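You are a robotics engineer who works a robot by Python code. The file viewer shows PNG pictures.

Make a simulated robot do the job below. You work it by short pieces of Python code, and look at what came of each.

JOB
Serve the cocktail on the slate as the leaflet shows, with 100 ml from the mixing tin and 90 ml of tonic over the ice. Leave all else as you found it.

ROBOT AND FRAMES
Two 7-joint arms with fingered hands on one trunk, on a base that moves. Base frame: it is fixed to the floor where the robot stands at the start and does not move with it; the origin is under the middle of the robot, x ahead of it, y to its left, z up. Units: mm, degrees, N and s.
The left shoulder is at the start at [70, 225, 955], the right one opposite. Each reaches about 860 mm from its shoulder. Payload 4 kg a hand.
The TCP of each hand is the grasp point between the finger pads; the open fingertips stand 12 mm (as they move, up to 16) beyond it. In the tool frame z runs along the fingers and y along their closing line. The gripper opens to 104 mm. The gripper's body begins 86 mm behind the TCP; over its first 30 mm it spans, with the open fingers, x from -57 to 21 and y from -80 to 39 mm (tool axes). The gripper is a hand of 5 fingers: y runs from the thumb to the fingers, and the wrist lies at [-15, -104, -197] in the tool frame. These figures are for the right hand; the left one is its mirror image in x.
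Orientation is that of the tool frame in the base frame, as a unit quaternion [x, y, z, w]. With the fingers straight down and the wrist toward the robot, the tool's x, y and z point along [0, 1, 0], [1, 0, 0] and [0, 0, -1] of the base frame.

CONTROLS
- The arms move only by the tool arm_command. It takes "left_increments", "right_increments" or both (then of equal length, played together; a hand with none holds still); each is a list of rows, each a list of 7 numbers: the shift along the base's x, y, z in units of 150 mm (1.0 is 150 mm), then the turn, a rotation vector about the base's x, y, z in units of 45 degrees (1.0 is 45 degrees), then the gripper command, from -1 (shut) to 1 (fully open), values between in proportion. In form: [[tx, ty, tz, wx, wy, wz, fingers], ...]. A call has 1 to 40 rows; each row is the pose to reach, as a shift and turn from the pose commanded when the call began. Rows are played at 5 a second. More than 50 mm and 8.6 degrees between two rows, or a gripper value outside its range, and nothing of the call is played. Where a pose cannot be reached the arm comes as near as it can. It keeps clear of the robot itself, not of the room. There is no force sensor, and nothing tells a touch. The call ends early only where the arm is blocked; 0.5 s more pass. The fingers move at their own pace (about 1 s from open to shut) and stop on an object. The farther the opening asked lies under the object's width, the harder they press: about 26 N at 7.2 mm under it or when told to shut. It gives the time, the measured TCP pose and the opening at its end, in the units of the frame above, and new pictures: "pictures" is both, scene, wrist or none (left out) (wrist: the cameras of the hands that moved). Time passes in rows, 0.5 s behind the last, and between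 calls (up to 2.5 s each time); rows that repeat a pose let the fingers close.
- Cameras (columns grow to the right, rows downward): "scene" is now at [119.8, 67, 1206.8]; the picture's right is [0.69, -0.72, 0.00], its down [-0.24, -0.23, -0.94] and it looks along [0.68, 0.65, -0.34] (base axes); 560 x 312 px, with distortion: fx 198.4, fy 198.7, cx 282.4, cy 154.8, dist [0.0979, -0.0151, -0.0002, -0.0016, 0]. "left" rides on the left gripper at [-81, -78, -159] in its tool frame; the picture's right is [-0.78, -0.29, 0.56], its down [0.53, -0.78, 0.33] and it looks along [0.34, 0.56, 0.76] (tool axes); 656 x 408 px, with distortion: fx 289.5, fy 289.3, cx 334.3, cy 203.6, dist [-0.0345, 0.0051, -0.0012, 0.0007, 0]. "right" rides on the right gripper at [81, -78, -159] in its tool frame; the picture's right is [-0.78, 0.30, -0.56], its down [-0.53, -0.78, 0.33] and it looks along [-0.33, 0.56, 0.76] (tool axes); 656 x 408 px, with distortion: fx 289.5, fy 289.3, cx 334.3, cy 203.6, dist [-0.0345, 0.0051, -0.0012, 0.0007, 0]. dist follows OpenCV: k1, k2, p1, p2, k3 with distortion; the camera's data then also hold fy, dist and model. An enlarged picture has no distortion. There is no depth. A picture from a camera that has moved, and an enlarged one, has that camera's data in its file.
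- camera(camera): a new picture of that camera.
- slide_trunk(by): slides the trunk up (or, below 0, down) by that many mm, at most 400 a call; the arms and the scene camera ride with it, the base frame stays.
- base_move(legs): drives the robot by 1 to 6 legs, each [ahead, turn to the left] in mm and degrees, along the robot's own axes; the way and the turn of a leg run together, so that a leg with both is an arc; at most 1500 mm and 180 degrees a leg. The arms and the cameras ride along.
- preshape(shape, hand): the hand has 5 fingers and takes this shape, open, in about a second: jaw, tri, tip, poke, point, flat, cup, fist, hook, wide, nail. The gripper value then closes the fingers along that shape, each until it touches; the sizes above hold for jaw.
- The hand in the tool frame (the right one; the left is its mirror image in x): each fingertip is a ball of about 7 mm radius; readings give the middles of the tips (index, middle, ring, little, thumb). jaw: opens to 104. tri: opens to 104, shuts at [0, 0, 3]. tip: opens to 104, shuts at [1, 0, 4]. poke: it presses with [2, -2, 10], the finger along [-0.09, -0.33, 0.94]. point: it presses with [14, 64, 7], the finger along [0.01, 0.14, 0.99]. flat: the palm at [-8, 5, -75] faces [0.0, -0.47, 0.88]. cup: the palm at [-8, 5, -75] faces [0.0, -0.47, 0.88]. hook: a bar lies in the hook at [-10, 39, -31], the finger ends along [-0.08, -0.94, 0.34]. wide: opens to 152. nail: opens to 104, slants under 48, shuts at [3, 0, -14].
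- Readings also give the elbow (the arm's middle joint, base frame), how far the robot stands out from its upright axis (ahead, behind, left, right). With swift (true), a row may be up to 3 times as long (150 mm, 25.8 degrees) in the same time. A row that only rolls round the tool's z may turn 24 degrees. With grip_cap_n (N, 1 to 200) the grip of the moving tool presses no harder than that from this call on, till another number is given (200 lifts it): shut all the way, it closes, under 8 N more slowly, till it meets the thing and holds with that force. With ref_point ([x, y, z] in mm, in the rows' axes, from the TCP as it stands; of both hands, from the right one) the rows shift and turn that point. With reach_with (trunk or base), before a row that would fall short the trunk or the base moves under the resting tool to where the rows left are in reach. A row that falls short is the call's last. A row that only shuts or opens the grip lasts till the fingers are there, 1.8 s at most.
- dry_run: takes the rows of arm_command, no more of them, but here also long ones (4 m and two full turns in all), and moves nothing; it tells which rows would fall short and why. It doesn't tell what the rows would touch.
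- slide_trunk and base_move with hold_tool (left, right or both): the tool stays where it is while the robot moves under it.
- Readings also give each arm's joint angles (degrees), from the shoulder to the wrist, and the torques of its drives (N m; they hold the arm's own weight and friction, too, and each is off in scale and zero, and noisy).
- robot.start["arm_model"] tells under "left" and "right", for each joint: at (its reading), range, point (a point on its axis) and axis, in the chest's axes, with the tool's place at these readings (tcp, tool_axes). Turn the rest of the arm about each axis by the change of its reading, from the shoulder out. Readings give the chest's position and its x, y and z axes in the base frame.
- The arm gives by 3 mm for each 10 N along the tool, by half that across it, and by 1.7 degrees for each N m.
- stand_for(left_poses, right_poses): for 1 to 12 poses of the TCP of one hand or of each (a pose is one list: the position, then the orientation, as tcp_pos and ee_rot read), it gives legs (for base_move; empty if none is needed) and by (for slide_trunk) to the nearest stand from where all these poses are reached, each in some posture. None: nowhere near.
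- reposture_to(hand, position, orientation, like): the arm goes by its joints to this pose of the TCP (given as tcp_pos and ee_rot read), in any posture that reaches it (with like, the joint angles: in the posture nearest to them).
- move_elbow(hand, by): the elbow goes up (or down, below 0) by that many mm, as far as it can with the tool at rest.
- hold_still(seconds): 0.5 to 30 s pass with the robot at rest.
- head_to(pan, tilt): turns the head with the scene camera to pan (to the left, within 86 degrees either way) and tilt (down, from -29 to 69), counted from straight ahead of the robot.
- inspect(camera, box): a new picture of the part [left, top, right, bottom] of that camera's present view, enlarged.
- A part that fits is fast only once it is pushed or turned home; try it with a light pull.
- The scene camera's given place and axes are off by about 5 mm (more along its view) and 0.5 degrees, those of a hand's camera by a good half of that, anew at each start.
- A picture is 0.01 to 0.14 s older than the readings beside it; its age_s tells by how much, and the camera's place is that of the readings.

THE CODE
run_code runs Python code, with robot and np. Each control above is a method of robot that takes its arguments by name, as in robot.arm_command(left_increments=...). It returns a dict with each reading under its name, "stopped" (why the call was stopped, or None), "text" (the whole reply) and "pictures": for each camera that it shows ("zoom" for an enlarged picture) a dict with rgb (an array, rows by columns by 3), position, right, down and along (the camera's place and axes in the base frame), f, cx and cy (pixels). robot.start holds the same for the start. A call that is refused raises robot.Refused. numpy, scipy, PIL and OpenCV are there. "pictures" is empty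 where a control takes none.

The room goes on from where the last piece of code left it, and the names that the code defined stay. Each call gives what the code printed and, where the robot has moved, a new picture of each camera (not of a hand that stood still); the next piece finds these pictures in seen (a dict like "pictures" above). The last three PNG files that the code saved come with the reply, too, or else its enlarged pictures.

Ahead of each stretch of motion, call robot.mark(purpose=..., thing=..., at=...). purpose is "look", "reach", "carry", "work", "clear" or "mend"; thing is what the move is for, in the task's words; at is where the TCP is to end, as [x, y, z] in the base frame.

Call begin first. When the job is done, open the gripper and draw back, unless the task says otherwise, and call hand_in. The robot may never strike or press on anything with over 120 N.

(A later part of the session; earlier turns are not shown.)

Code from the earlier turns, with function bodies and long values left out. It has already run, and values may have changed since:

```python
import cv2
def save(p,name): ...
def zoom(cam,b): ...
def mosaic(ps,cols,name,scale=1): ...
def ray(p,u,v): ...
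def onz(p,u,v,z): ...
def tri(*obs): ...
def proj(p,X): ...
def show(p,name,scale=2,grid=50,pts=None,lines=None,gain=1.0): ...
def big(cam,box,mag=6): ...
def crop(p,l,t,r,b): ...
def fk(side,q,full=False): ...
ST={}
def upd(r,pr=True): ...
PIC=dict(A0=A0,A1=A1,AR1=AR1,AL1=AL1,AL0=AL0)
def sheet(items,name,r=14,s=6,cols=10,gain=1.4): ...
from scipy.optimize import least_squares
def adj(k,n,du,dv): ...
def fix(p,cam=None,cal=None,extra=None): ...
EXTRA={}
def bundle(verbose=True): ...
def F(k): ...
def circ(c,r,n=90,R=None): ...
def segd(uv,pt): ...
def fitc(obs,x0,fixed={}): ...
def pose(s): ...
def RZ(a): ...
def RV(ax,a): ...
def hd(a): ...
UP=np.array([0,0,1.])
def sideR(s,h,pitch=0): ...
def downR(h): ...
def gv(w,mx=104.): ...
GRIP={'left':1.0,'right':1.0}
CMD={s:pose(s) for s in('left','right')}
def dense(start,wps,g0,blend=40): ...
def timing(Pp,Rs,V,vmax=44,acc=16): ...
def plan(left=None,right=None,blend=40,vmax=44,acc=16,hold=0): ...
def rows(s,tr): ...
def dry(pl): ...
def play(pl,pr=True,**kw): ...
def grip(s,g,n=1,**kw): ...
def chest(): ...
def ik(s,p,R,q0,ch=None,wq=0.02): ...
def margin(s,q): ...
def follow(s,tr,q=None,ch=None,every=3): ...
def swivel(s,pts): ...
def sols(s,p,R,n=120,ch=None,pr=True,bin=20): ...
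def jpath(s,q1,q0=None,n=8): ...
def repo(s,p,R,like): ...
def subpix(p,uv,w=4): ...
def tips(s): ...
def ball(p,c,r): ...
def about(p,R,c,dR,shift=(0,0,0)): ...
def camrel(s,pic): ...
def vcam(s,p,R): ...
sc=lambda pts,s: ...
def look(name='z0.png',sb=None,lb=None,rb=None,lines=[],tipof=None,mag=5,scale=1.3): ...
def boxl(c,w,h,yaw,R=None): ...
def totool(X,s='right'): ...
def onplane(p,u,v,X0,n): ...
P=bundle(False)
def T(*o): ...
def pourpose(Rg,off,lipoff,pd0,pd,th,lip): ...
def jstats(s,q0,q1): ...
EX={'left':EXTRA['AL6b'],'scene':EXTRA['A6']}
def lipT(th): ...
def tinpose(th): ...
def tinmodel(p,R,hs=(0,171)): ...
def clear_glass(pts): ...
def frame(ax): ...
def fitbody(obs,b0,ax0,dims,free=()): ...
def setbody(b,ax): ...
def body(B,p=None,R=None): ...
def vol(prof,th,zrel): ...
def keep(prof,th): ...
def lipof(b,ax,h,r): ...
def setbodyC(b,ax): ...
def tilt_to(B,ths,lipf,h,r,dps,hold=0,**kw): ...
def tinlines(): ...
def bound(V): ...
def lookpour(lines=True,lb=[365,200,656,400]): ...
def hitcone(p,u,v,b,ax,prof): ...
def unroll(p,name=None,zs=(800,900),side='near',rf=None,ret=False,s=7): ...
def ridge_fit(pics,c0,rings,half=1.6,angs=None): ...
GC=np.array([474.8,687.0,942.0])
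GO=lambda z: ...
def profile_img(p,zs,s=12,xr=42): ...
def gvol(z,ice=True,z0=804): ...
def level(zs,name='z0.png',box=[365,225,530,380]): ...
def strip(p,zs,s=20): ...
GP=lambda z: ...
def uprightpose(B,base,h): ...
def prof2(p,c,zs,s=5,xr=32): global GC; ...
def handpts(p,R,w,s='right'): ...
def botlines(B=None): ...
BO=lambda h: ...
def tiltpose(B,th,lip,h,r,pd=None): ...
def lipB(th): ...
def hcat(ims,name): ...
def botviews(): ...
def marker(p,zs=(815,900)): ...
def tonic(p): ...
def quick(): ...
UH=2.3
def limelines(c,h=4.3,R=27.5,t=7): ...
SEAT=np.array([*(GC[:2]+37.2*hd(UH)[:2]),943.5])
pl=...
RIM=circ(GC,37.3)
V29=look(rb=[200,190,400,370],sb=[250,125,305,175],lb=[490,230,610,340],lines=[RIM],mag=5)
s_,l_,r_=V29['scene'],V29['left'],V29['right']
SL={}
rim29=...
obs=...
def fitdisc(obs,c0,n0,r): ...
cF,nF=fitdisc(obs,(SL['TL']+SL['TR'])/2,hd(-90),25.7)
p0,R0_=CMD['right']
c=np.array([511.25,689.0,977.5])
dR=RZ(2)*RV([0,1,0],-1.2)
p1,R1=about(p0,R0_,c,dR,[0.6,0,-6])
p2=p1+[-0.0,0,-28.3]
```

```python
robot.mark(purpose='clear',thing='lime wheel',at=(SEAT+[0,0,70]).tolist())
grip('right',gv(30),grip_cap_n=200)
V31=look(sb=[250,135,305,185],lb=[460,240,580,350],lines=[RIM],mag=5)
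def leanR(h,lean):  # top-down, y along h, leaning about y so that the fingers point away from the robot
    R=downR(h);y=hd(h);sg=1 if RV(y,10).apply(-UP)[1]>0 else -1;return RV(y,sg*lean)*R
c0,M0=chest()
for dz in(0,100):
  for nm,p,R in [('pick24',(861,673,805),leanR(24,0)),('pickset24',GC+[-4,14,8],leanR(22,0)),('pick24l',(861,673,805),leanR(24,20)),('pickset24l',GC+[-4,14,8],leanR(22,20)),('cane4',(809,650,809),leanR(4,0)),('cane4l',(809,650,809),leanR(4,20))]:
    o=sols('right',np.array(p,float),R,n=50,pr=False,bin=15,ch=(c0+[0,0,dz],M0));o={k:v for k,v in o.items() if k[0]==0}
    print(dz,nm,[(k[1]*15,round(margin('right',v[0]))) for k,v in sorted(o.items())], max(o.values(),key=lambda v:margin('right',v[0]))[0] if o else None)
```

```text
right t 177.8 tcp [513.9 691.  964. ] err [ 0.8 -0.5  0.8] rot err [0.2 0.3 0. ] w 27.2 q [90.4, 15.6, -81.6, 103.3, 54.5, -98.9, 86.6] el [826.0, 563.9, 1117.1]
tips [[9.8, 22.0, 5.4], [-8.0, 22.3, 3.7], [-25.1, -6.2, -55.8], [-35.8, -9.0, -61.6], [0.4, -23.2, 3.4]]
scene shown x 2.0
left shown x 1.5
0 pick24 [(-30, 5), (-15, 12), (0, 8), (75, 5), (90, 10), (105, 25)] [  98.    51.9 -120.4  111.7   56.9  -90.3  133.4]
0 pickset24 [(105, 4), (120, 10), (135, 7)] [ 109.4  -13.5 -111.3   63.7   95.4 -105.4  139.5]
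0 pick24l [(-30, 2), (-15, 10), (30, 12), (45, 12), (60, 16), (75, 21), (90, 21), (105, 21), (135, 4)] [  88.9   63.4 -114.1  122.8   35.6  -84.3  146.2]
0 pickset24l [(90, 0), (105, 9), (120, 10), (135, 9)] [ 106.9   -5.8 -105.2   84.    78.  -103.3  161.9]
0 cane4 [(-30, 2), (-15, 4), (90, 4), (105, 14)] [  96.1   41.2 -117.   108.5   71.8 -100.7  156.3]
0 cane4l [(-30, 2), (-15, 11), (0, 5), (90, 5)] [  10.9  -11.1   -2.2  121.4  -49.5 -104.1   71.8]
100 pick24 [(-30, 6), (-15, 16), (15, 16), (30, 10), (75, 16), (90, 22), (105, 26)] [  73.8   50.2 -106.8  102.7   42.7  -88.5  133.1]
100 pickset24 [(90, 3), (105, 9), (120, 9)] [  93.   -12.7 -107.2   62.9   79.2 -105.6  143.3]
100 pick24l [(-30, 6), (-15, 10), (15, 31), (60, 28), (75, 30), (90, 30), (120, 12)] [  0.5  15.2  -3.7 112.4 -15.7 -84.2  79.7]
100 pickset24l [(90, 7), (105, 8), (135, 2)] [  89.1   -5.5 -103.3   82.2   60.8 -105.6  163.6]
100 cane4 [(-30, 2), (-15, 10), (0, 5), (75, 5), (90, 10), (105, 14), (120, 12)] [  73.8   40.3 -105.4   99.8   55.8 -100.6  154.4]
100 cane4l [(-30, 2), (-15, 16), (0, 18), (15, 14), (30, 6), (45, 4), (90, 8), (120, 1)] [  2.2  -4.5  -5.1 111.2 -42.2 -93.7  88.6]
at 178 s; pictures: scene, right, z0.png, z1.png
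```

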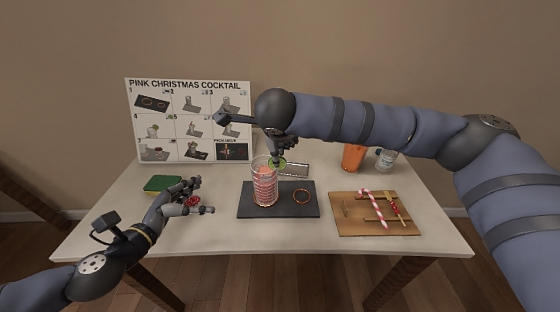

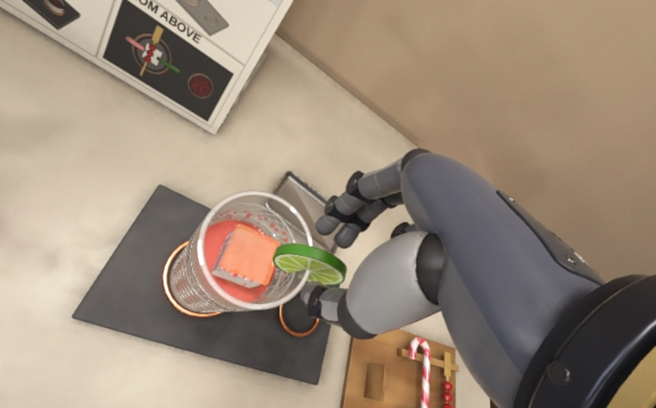

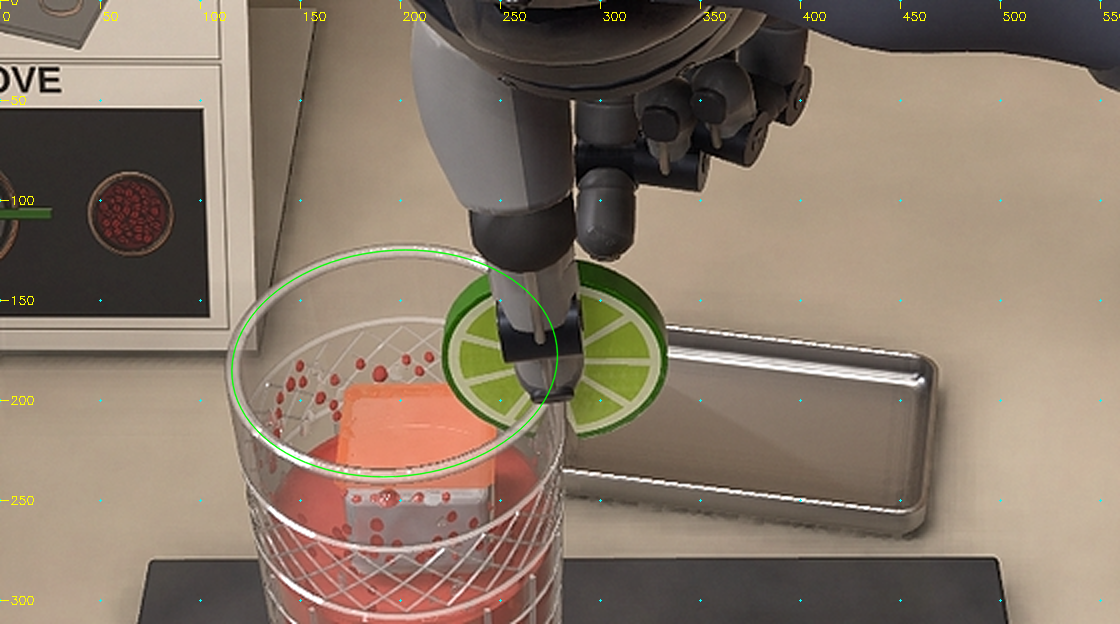

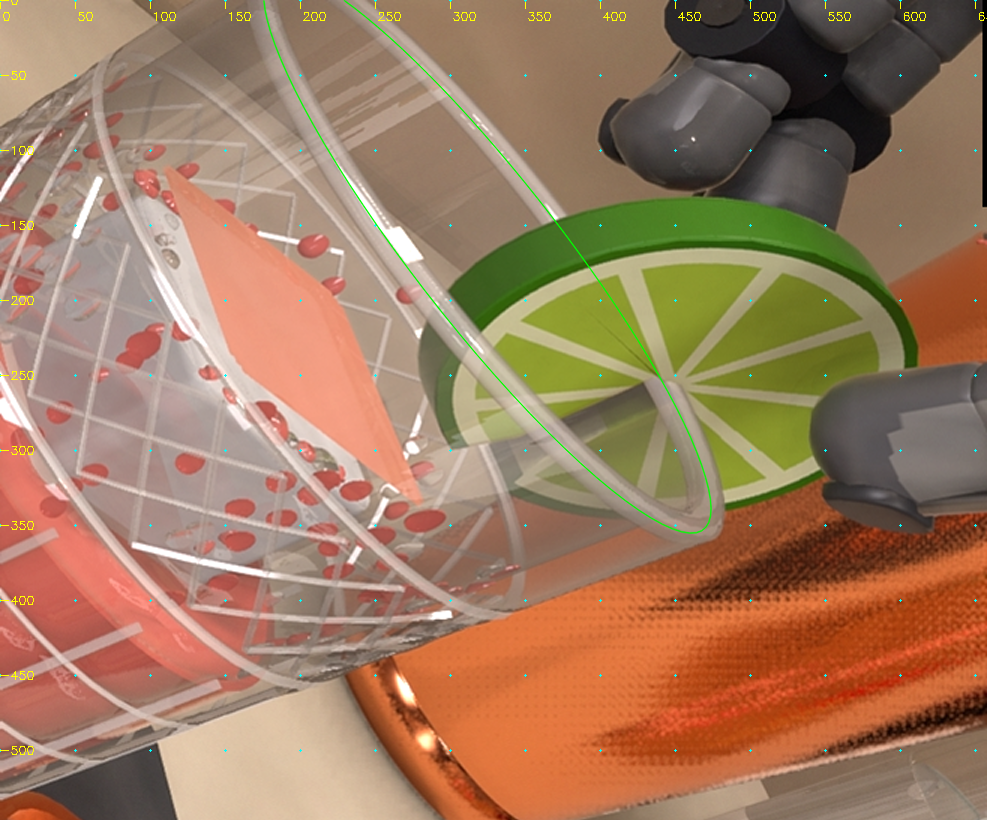

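```python
B1=np.array(P['c1']);RP=downR(202)
p0,R0_=CMD['right']
pl=plan(right=[(p0+[0,0,45],None,gv(30),0.7),((680,670,985),downR(145),gv(40)),(B1+[0,0,95],RP,gv(50)),(B1+[0,0,48],RP,gv(50),0.7)],blend=25);dry(pl)
q=follow('right',pl['right'],every=4)
robot.mark(purpose='reach',thing='cranberry pick',at=(B1+[0,0,3.5]).tolist())
play(pl)
upd(robot.preshape(shape='tip',hand='right'),False);GRIP['right']=1.0;print(ST['right_fingertips'],ST['right_gripper_width'])
V32=look(rb=[170,150,420,408],sb=[345,170,425,235],mag=4)
```

```text
{'right': 20} every row is in reach
right fingertips at the last pose, as now bent (base frame): [[844.0, 657.0, 845.0], [838.0, 672.0, 846.0], [858.0, 699.0, 906.0], [856.0, 710.0, 912.0], [883.0, 682.0, 847.0]]
0 [513.1 691.5 973.5] [ 91.3  15.1 -80.8 102.6  55.8 -99.7  85.9] e 0.0 el [ 824.3  564.8 1121.1] wr [ 518.5  586.4 1170.8]
4 [576.  683.4 999.5] [ 90.7  32.  -74.8 112.6  63.5 -87.2  60.7] e 0.0 el [ 917.1  534.  1119.1] wr [ 621.5  588.9 1197. ]
8 [662.9 672.2 987.4] [ 84.2  51.8 -69.  113.8  84.1 -70.7  14.8] e 0.0 el [1008.3  465.4 1095.3] wr [ 751.2  615.  1184.7]
12 [757.1 671.3 947.5] [ 75.8  60.7 -65.3 100.8 108.7 -74.4 -39.9] e 0.0 el [1040.8  422.1 1074.9] wr [ 862.5  666.5 1144.7]
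16 [851.1 672.8 901.1] [ 72.3  59.2 -65.6  80.9 116.7 -94.7 -83.9] e 0.0 el [1036.1  426.  1061.9] wr [ 945.1  720.7 1098.3]
19 [861.4 673.  849.8] [ 67.8  58.2 -67.3  77.4 115.  -92.8 -92.2] e 0.0 el [1032.7  426.  1045.8] wr [ 952.5  726.  1047. ]
right t 182.2 tcp [861.1 672.9 849. ] err [-0.3 -0.1 -0.8] rot err [ 0.  -0.2  0. ] w 48.0 q [65.9, 57.6, -64.3, 77.1, 113.6, -93.9, -91.9] el [1031.9, 426.7, 1040.5]
[[-0.2, 57.7, 2.7], [-8.2, -3.0, -45.3], [-25.1, -6.2, -55.8], [-35.8, -9.0, -61.6], [-0.1, -59.2, 2.8]] 103.2
scene shown x 2.0
right shown x 0.75
at 183 s; pictures: scene, right, z0.png, z2.png
```

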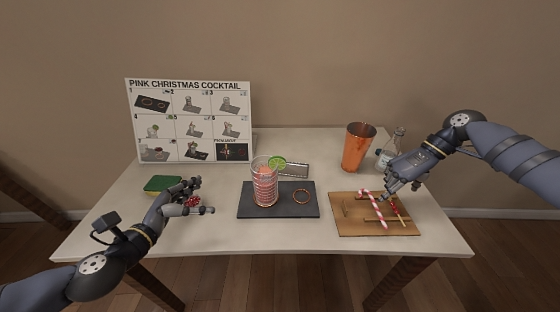

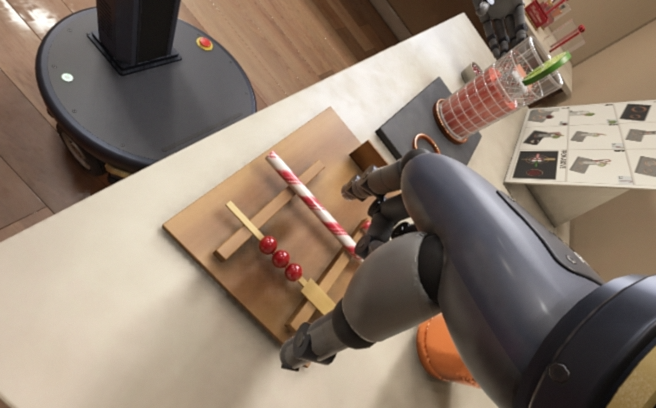

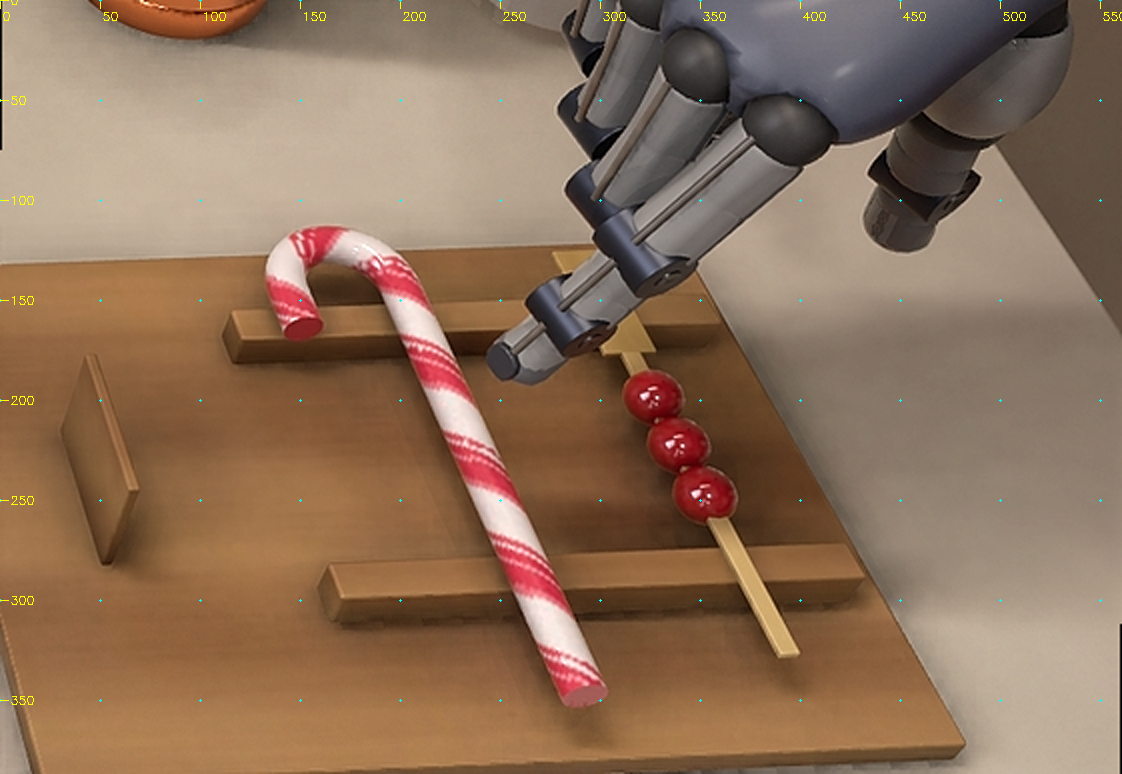

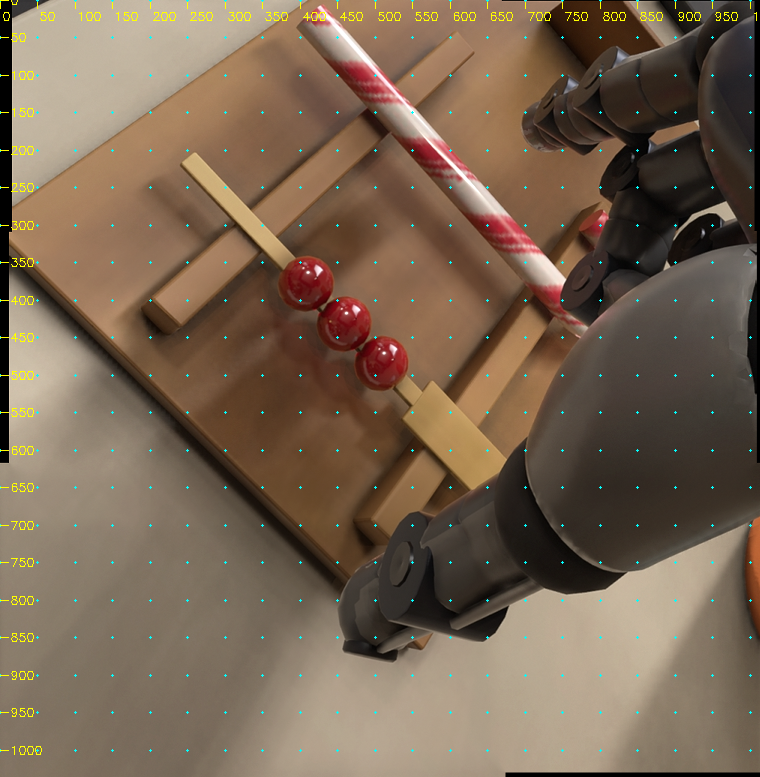

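```python
s_,r_=V32['scene'],V32['right']
def redblob(p,uv,r):
    im=p['rgb'].astype(float);m=((im[...,0]-im[...,1])/(im[...,0]+5)>0.55);Y,X=np.mgrid[:m.shape[0],:m.shape[1]];m&=(X-uv[0])**2+(Y-uv[1])**2<r*r
    pts=np.c_[X[m],Y[m]].astype(np.float32);h=cv2.convexHull(pts);M=cv2.moments(h);return M['m10']/M['m00'],M['m01']/M['m00']
for n,a,b in [('c1',(654,399),(381,363)),('c2',(679,446),(344,323)),('c3',(705,495),(306,283)),('tip',(788,655),(189,158))]:
    print(n,T((s_,a,2),(r_,b,0.75)),P[n], onz(r_,*sc([b],0.75)[0],801.8))
B1=(T((s_,(654,399),2),(r_,(381,363),0.75))[0]+np.array(P['c1']))/2;print(B1)
pl=plan(right=[(B1+[0,0,30],RP,gv(34),0.25),(B1+[0,0,3.5],RP,gv(25),0.22)],blend=8);play(pl);print(ST['right_fingertips'])
V33=look(rb=[280,200,390,320],sb=[360,180,420,225],mag=6,tipof='right',lines=[])
```

```text
c1 (array([862.3, 673.6, 800.2]), [0.4, 0.4]) [861.4 673.  801.8] [862.8 673.6 801.8]
c2 (array([863.2, 659.1, 800.4]), [0.3, 0.3]) [862.4 658.5 801.8] [863.7 659.2 801.8]
c3 (array([864.3, 644.7, 800.5]), [0.2, 0.2]) [863.4 644.1 801.8] [864.8 644.8 801.8]
tip (array([867.2, 601.5, 800.4]), [0.3, 0.3]) [866.3 600.6 802.5] [867.7 601.9 801.8]
[861.8 673.3 801. ]
right t 184.6 tcp [860.7 674.4 804.1] err [-1.1  1.1 -0.4] rot err [ 0.  -0.2  0. ] w 27.9 q [62.6, 56.5, -66.8, 74.5, 112.7, -89.6, -96.2] el [1028.1, 429.8, 1028.4]
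[[0.9, 17.6, 4.2], [-9.1, -3.7, -47.1], [-25.1, -6.2, -55.8], [-36.6, -8.5, -62.4], [0.6, -22.6, 2.7]]
scene shown x 2.0
right shown x 1.25
at 185 s; pictures: scene, right, z0.png, z2.png
```

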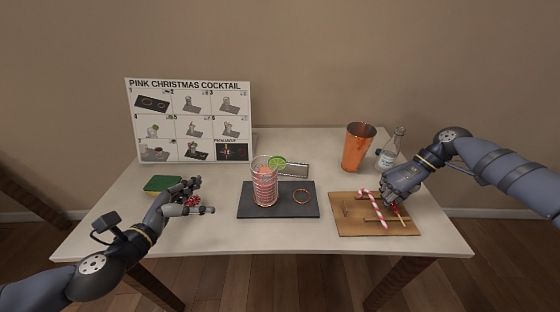

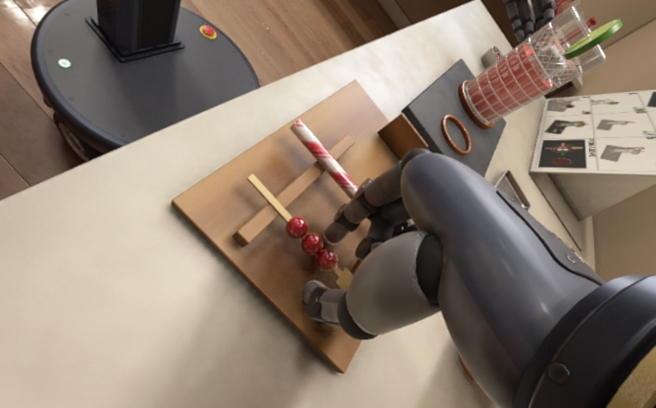

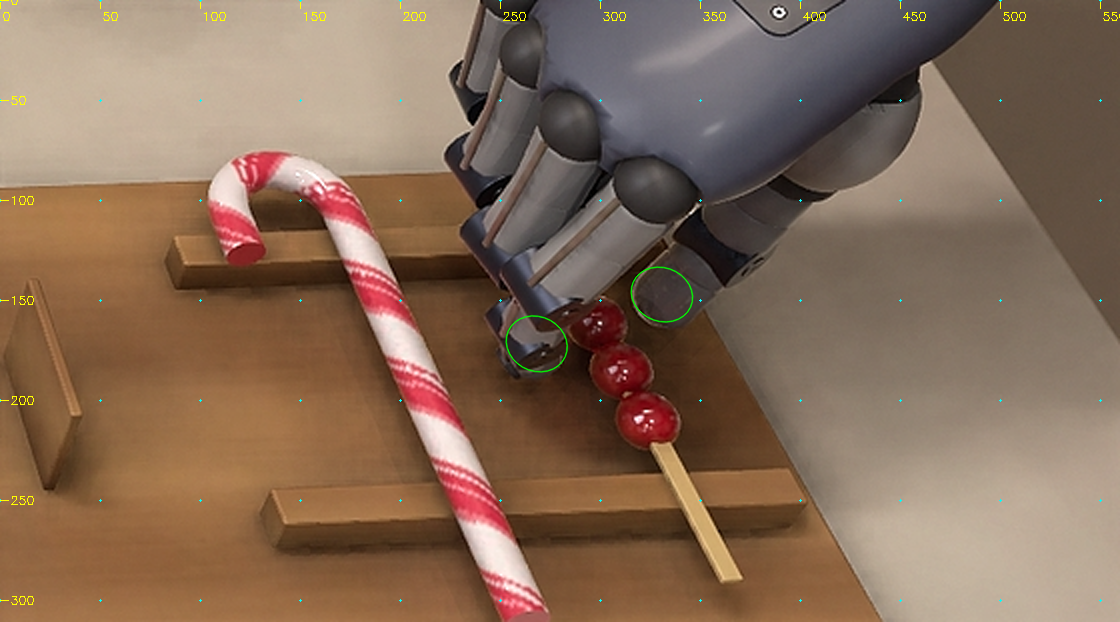

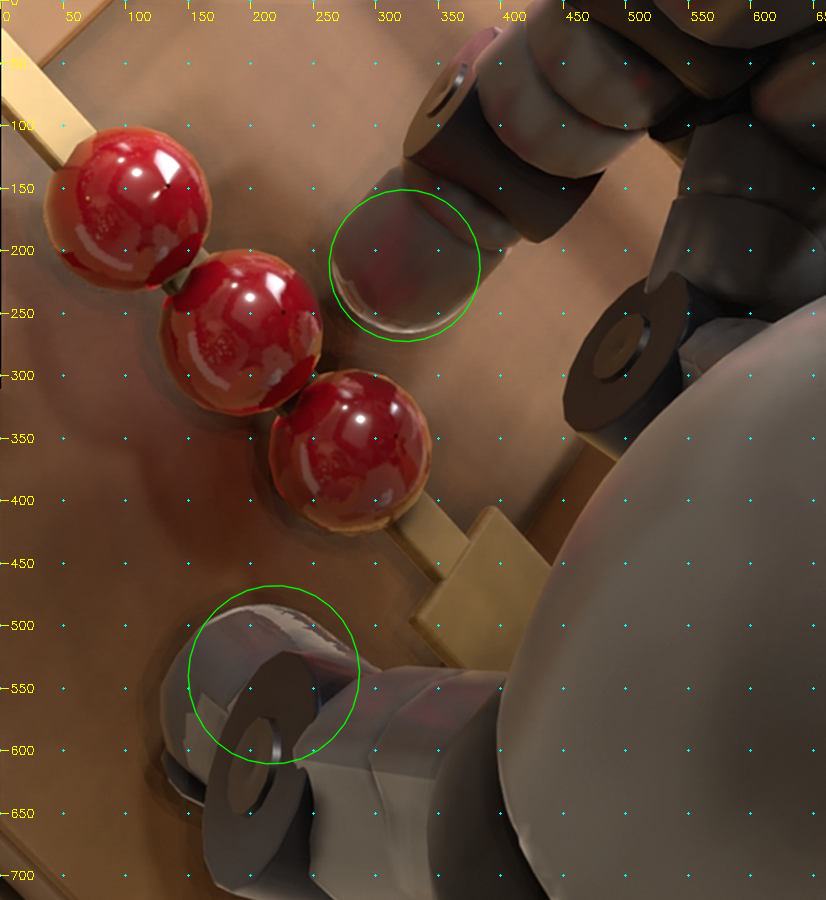

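```python
grip('right',-1,grip_cap_n=4)
V34=look(rb=[240,160,390,320],mag=4,tipof='right')
```

```text
right t 185.7 tcp [860.9 674.4 804.5] err [-0.9  1.1 -0. ] rot err [ 0.  -0.2  0. ] w 12.7 q [62.7, 56.5, -66.8, 74.5, 112.7, -89.6, -96.2] el [1028.1, 429.8, 1028.4]
tips [[0.8, 11.3, 4.2], [-9.0, -3.1, -47.9], [-24.6, -7.0, -57.7], [-34.8, -8.2, -62.9], [0.4, -15.1, 2.7]]
right shown x 1.25
at 186 s; pictures: scene, right, z2.png
```

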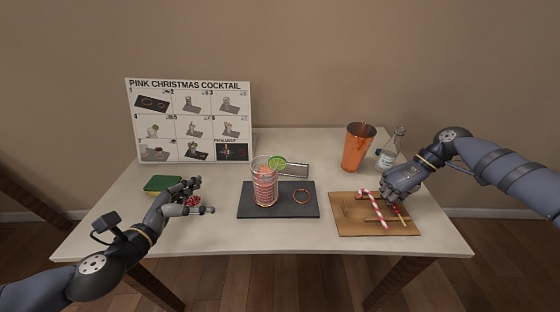

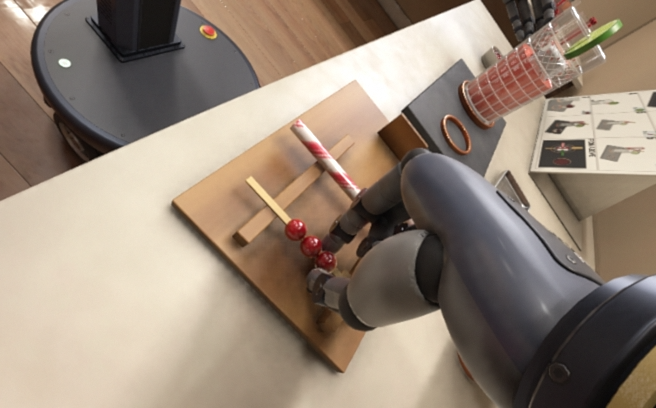

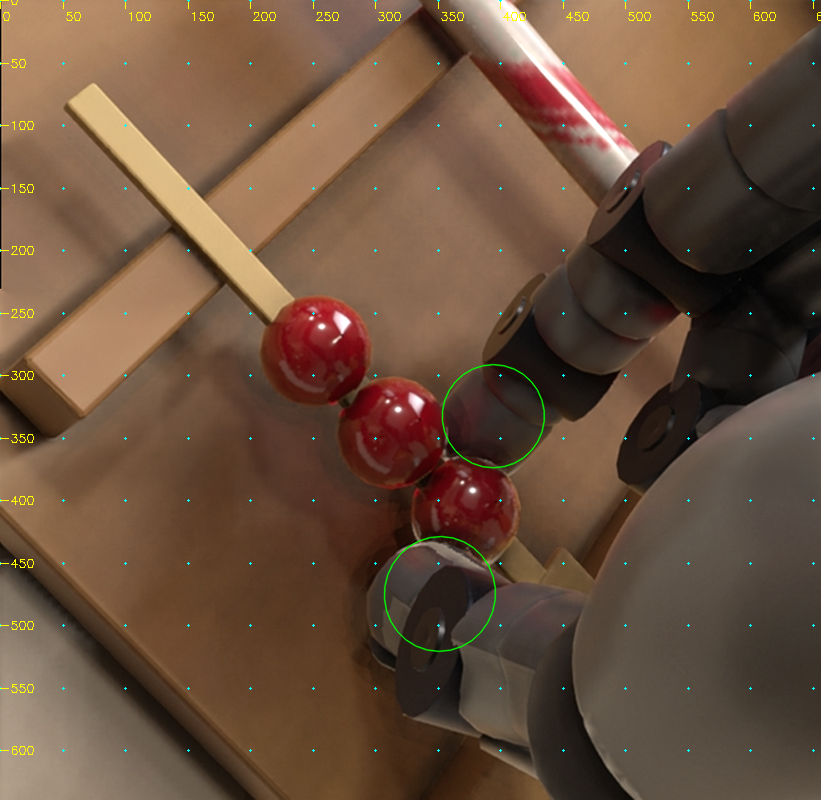

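```python
PSET=np.array([*(GC[:2]-4.5*hd(UH)[:2]+14.4*hd(UH+90)[:2]),943.5])
robot.mark(purpose='carry',thing='cranberry pick',at=(PSET+[0,0,3.5]).tolist())
p0,R0_=CMD['right']
play(plan(right=[(p0+[0,0,16],None,None,0.2)]));print(ST['right_fingertips'])
V35=look(rb=[240,160,390,320],sb=[360,180,420,225],mag=4)
```

```text
right t 186.7 tcp [862.1 673.9 820.4] err [ 0.3  0.6 -0.1] rot err [ 0.  -0.2  0. ] w 11.0 q [63.9, 57.1, -66.0, 75.5, 113.1, -91.2, -94.8] el [1027.5, 423.9, 1039.1]
[[0.8, 11.3, 4.2], [-9.6, -3.0, -54.2], [-25.6, -6.3, -62.7], [-37.3, -7.4, -68.0], [0.4, -15.1, 2.7]]
scene shown x 2.0
right shown x 1.25
at 187 s; pictures: scene, right, z0.png, z2.png
```

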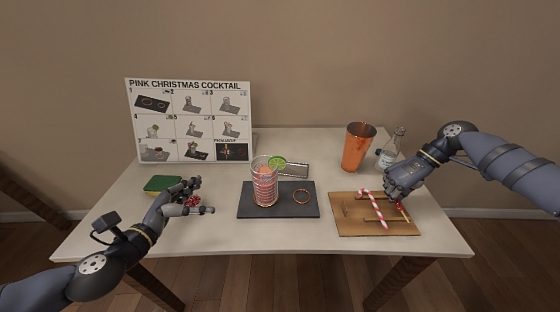

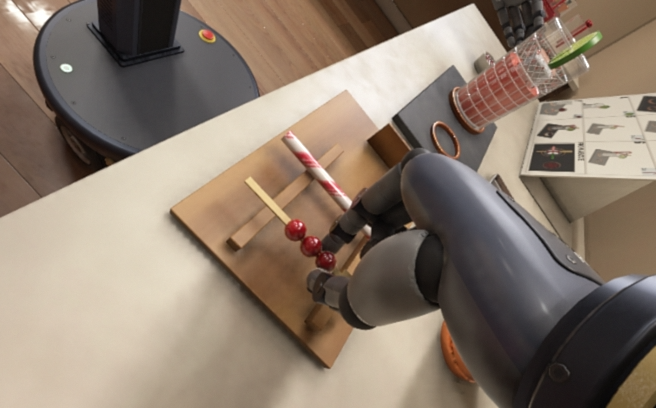

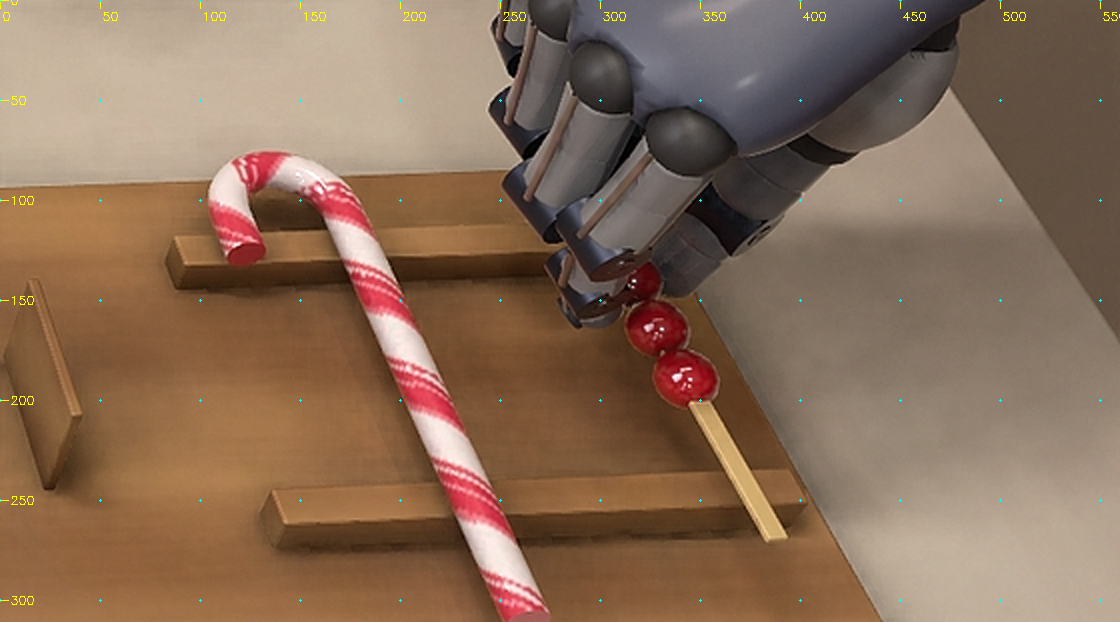

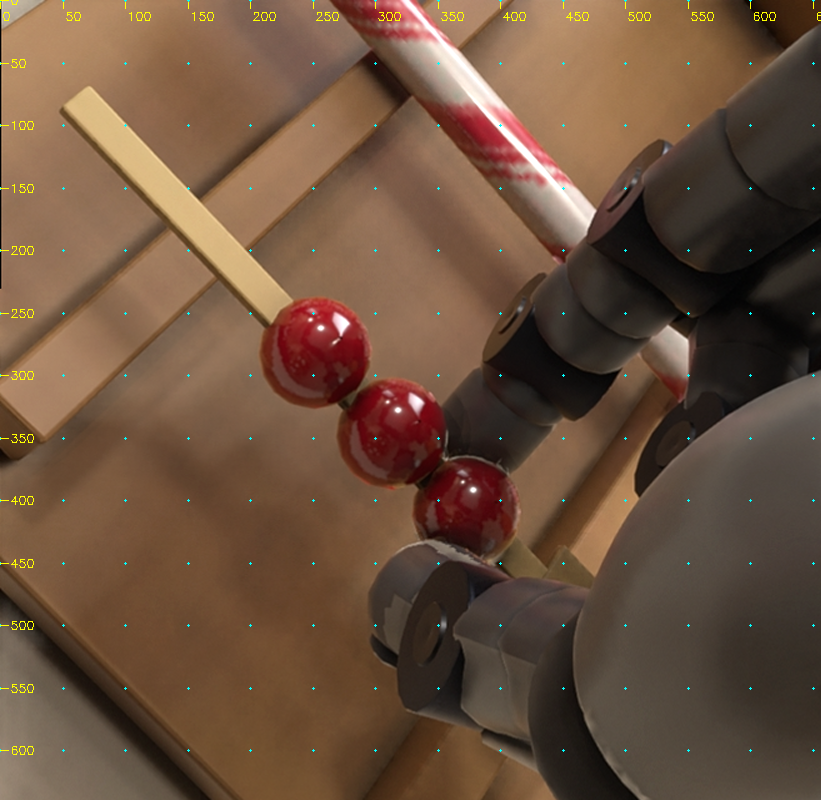

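```python
p0,R0_=CMD['right'];RPS=downR(199.5)
pl=plan(right=[(p0+[-10,0,60],None,None,0.6),((720,685,1005),None,None,0.8),(PSET+[0,0,62],RPS,None,0.7),(PSET+[0,0,26],None,None,0.4)],blend=25,acc=10);dry(pl)
play(pl);print(ST['right_fingertips'])
V36=look(rb=[220,150,420,350],sb=[240,125,300,180],lb=[470,210,610,345],lines=[RIM],mag=5)
```

```text
{'right': 20} every row is in reach
right fingertips at the last pose, as now bent (base frame): [[460.0, 697.0, 966.0], [470.0, 711.0, 1025.0], [467.0, 727.0, 1032.0], [464.0, 739.0, 1038.0], [484.0, 706.0, 967.0]]
right t 191.2 tcp [468.5 701.  969.4] err [-1.2 -0.2 -0.1] rot err [-0.   0.2  0. ] w 7.0 q [85.1, 11.2, -71.2, 67.9, 107.9, -81.4, -51.7] el [803.1, 567.8, 1094.4]
[[1.0, 11.4, 4.4], [-9.6, -3.0, -54.2], [-25.6, -6.3, -62.7], [-37.3, -7.4, -68.0], [0.4, -14.2, 2.5]]
scene shown x 2.0
left shown x 1.25
right shown x 0.75
at 191 s; pictures: scene, right, z0.png, z1.png, z2.png
```

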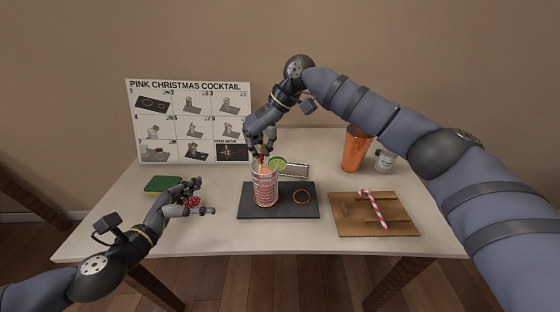

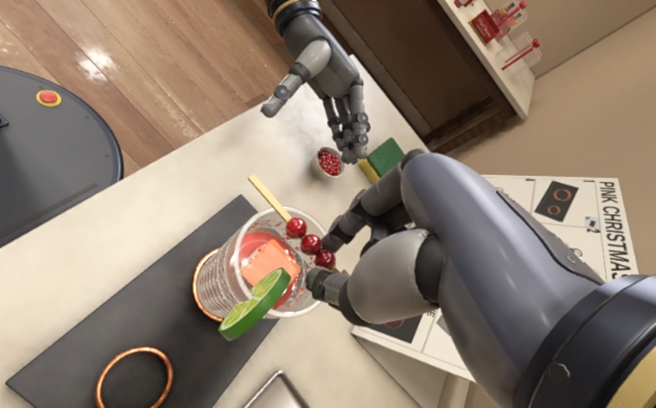

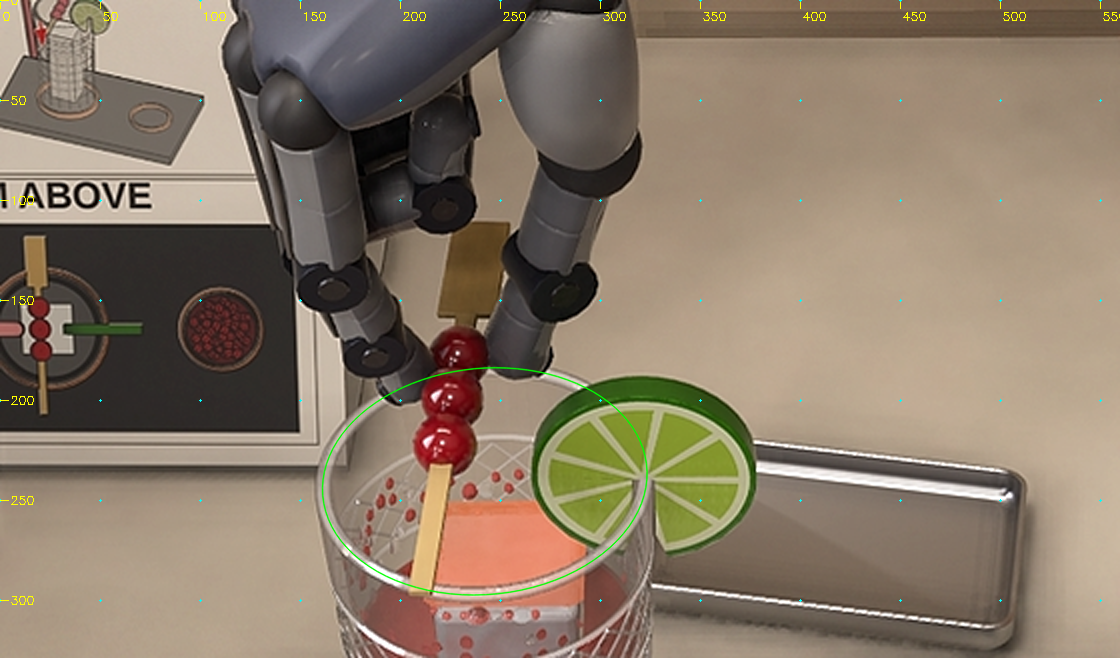

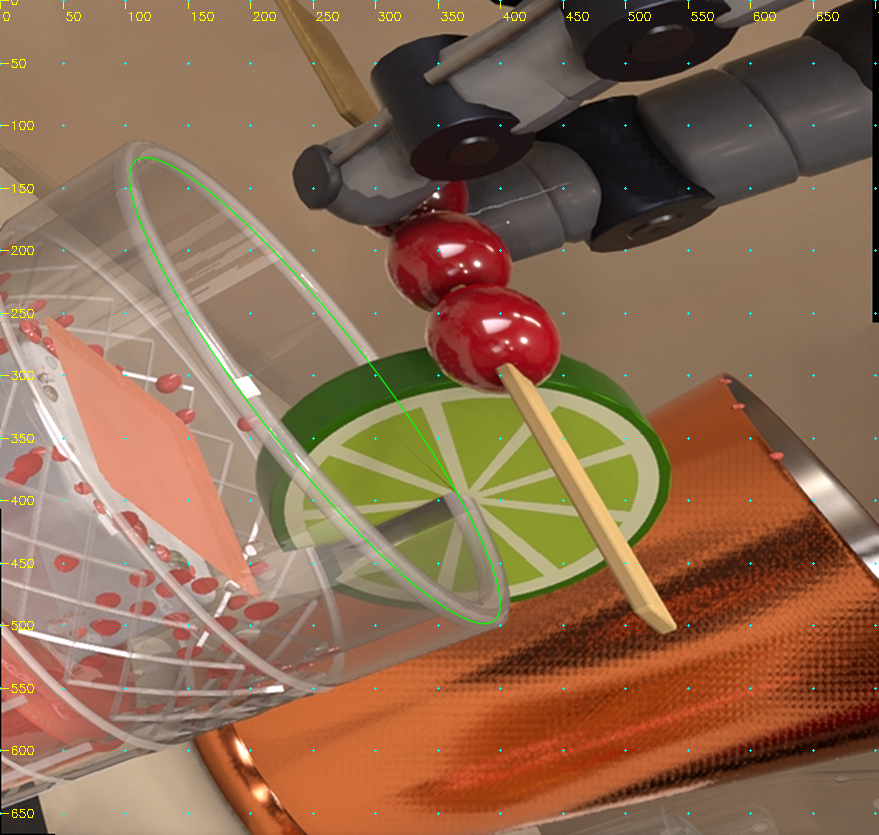

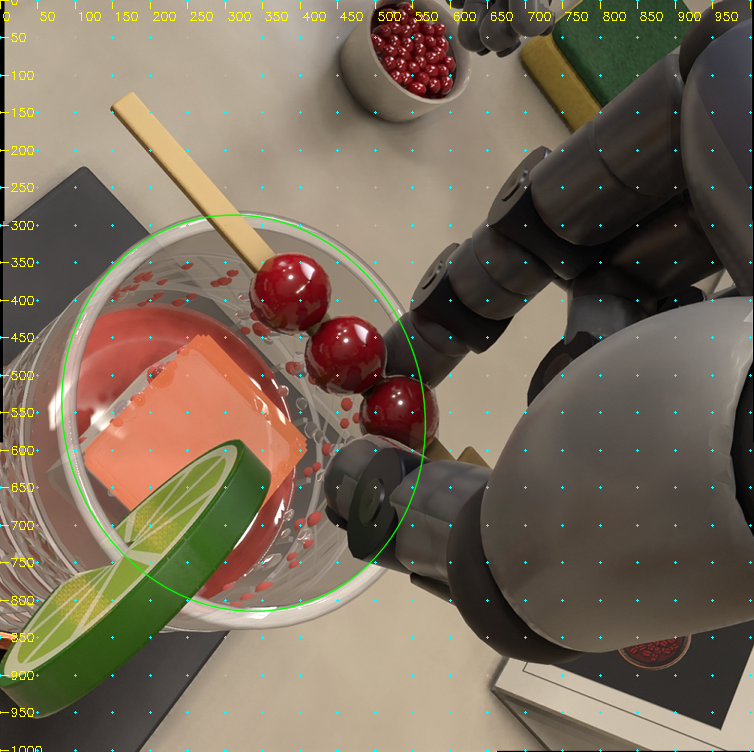

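```python
s_,l_,r_=V36['scene'],V36['left'],V36['right'];K={}
for n,a,b,c in [('c2',(452,398),(449,261),(345,355)),('c3',(445,444),(492,338),(290,292)),('tip',(420,594),(660,625),(122,101))]:
    K[n],e=T((s_,a,2),(l_,b,1.25));print(n,K[n],e,T((s_,a,2),(l_,b,1.25),(r_,c,0.75)))
print('padFL',T((s_,(438,316),2),(l_,(350,120),1.25)))
d=K['c2']-K['tip'];print(np.degrees(np.arctan2(d[1],d[0])),np.degrees(np.arcsin(d[2]/np.linalg.norm(d))),np.linalg.norm(d))
for uv in[(451,224),(508,223),(438,316),(492,316)]: print(onz(s_,*sc([uv],2)[0],K['c2'][2]))
```

```text
c2 [468.7 687.  966.6] [0.4, 0.4] (array([469. , 687.5, 966.4]), [0.6, 0.5, 0.3])
c3 [468.8 672.5 966.1] [0.4, 0.4] (array([468.9, 672.8, 966. ]), [0.5, 0.3, 0.2])
tip [468.8 628.4 965.2] [0.2, 0.2] (array([468.8, 629. , 965. ]), [0.5, 0.4, 0.6])
padFL (array([462.7, 713.9, 966.9]), [0.0, 0.0])
90.01762030062679 1.3095778919724592 58.55431109025432
[461.7 748.7 966.6]
[475.5 749.6 966.6]
[462.6 714.3 966.6]
[475.1 714.8 966.6]
at 191 s; pictures: none, as the robot has not moved
```

```python
p0,R0_=CMD['right'];c=np.array([468.8,687.1,966.5])
dR=RZ(2.3)*RV([1,0,0],-1.3)
p1,R1=about(p0,R0_,c,dR,[1.2,0,-10]);p2=p1+[0,0,-13.5]
play(plan(right=[(p1,R1,None,0.17),(p2,R1,None,0.11)],blend=3))
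V37=look(sb=[240,135,300,180],lb=[460,220,590,345],lines=[],mag=5)
```

```text
right t 192.4 tcp [469.5 702.4 946.3] err [-0.9  1.1  0.6] rot err [-0.1  0.2 -0.3] w 7.1 q [82.7, 10.4, -71.3, 65.6, 107.9, -82.2, -55.5] el [795.2, 562.0, 1082.5]
scene shown x 2.0
left shown x 1.25
at 192 s; pictures: scene, right, z0.png, z1.png
```

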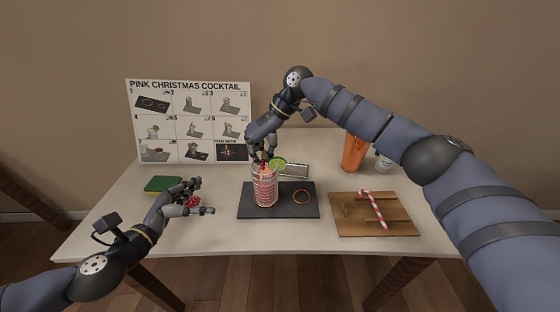

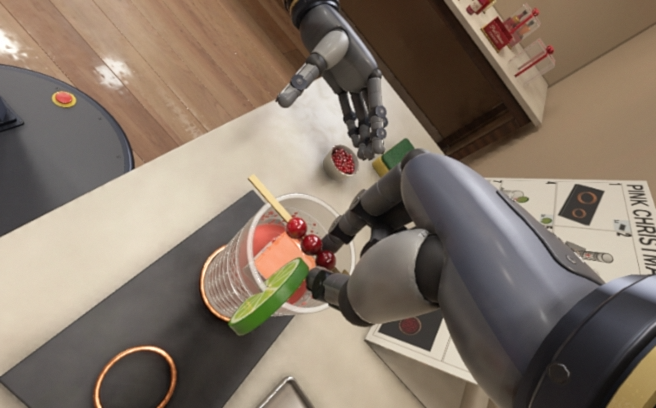

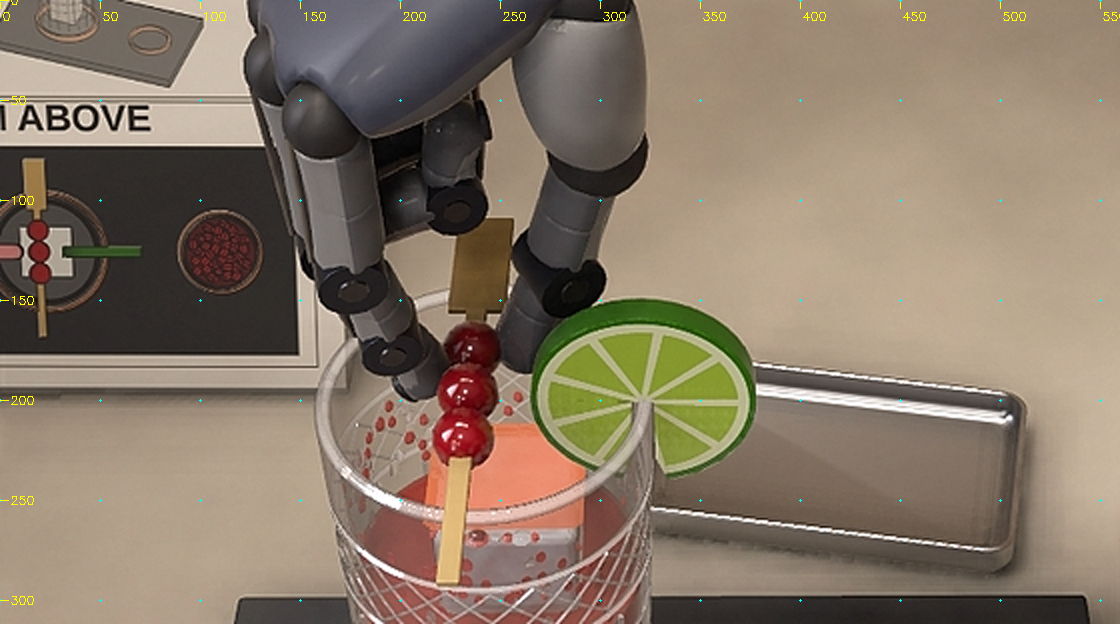

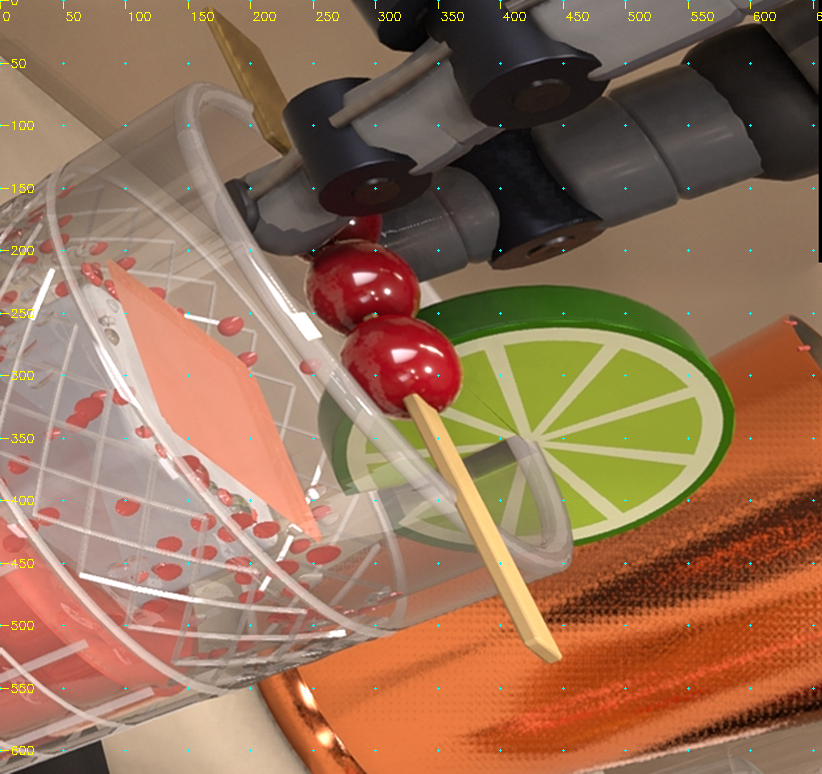

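```python
robot.mark(purpose='clear',thing='cranberry pick',at=(PSET+[0,0,55]).tolist())
grip('right',gv(22),grip_cap_n=200)
V38=look(sb=[240,135,300,180],lines=[])
CE=np.array([812.9,586.8,805.2]);CS=hd(94.2)
CG=CE+72*CS;RC=downR(4.2)
p0,R0_=CMD['right']
def toC(zc=45): return plan(right=[(p0+[0,0,50],None,gv(22),0.6),((590,680,1010),downR(140),gv(30)),((720,665,950),downR(72),gv(36)),(CG+[0,0,75],RC,gv(36)),(CG+[0,0,zc],RC,gv(34),0.6)],blend=22)
pl=toC();dry(pl);q=follow('right',pl['right'],every=4)
```

```text
right t 193.9 tcp [469.4 701.2 944.8] err [-1.  -0.1 -0.9] rot err [-0.1  0.2 -0.2] w 22.4 q [82.7, 10.4, -71.3, 65.6, 107.9, -82.2, -55.5] el [795.2, 562.0, 1082.5]
tips [[-0.1, 18.7, 3.4], [-8.3, -3.3, -49.2], [-24.9, -5.9, -57.3], [-37.2, -7.9, -64.1], [1.2, -18.4, 3.0]]
scene shown x 2.0
{'right': 30} right hand would fall short: row 26, 27, 28, 29, 30 (row 26: joint 6, 7 at its end (1 is at the shoulder); short by 4.0 mm and 62.0 degrees; another posture of the arm reaches the last pose; with reach_with the robot looks for a place from which the rows are in reach)
right fingertips at the last pose, as now bent (base frame): [[826.0, 660.0, 846.0], [805.0, 651.0, 899.0], [804.0, 633.0, 907.0], [803.0, 621.0, 914.0], [789.0, 658.0, 847.0]]
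0 [470.4 701.3 956.5] [ 83.7  10.2 -71.   65.9 108.3 -83.  -54.7] e 0.0 el [ 797.5  568.5 1084.3] wr [ 561.5  758.5 1152.6]
4 [ 508.7  694.5 1000.3] [ 87.1  21.8 -70.8  82.7 104.  -75.6 -29.8] e 0.0 el [ 863.2  557.1 1104.8] wr [ 612.9  716.2 1197. ]
8 [ 569.   683.7 1007.5] [ 90.6  36.6 -74.6 103.4  89.  -68.5   8.8] e 0.0 el [ 940.3  522.6 1122.1] wr [ 667.8  646.8 1204.7]
12 [628.9 675.5 992.1] [ 92.7  45.4 -78.9 117.3  71.6 -74.2  46.1] e 0.0 el [ 981.5  492.4 1129.4] wr [ 693.6  592.3 1189.3]
16 [688.4 668.6 964.6] [ 92.   49.1 -82.7 124.5  59.9 -88.7  77.4] e 0.0 el [ 997.1  478.6 1124.6] wr [ 700.8  563.9 1161.8]
20 [738.9 663.6 934.9] [  89.4   48.2  -85.7  124.1   56.1 -104.9  104.5] e 0.0 el [ 993.4  482.4 1112.9] wr [ 695.3  567.6 1132.2]
24 [779.2 660.7 902.8] [  89.9   45.8  -92.5  117.    62.  -114.1  131.6] e 0.0 el [ 982.7  491.9 1112.6] wr [ 692.2  601.1 1100.1]
28 [807.6 658.6 858.7] [  89.7   44.4 -100.1  109.    68.8 -113.1  150.3] e 0.0 el [ 977.1  496.6 1109.1] wr [ 704.6  635.9 1055.9]
29 [807.6 658.6 850.2] [  88.9   44.3 -100.6  108.7   68.1 -112.3  150.6] e 0.0 el [ 976.4  497.1 1105.3] wr [ 704.6  635.9 1047.4]
at 194 s; pictures: scene, right, z0.png
```

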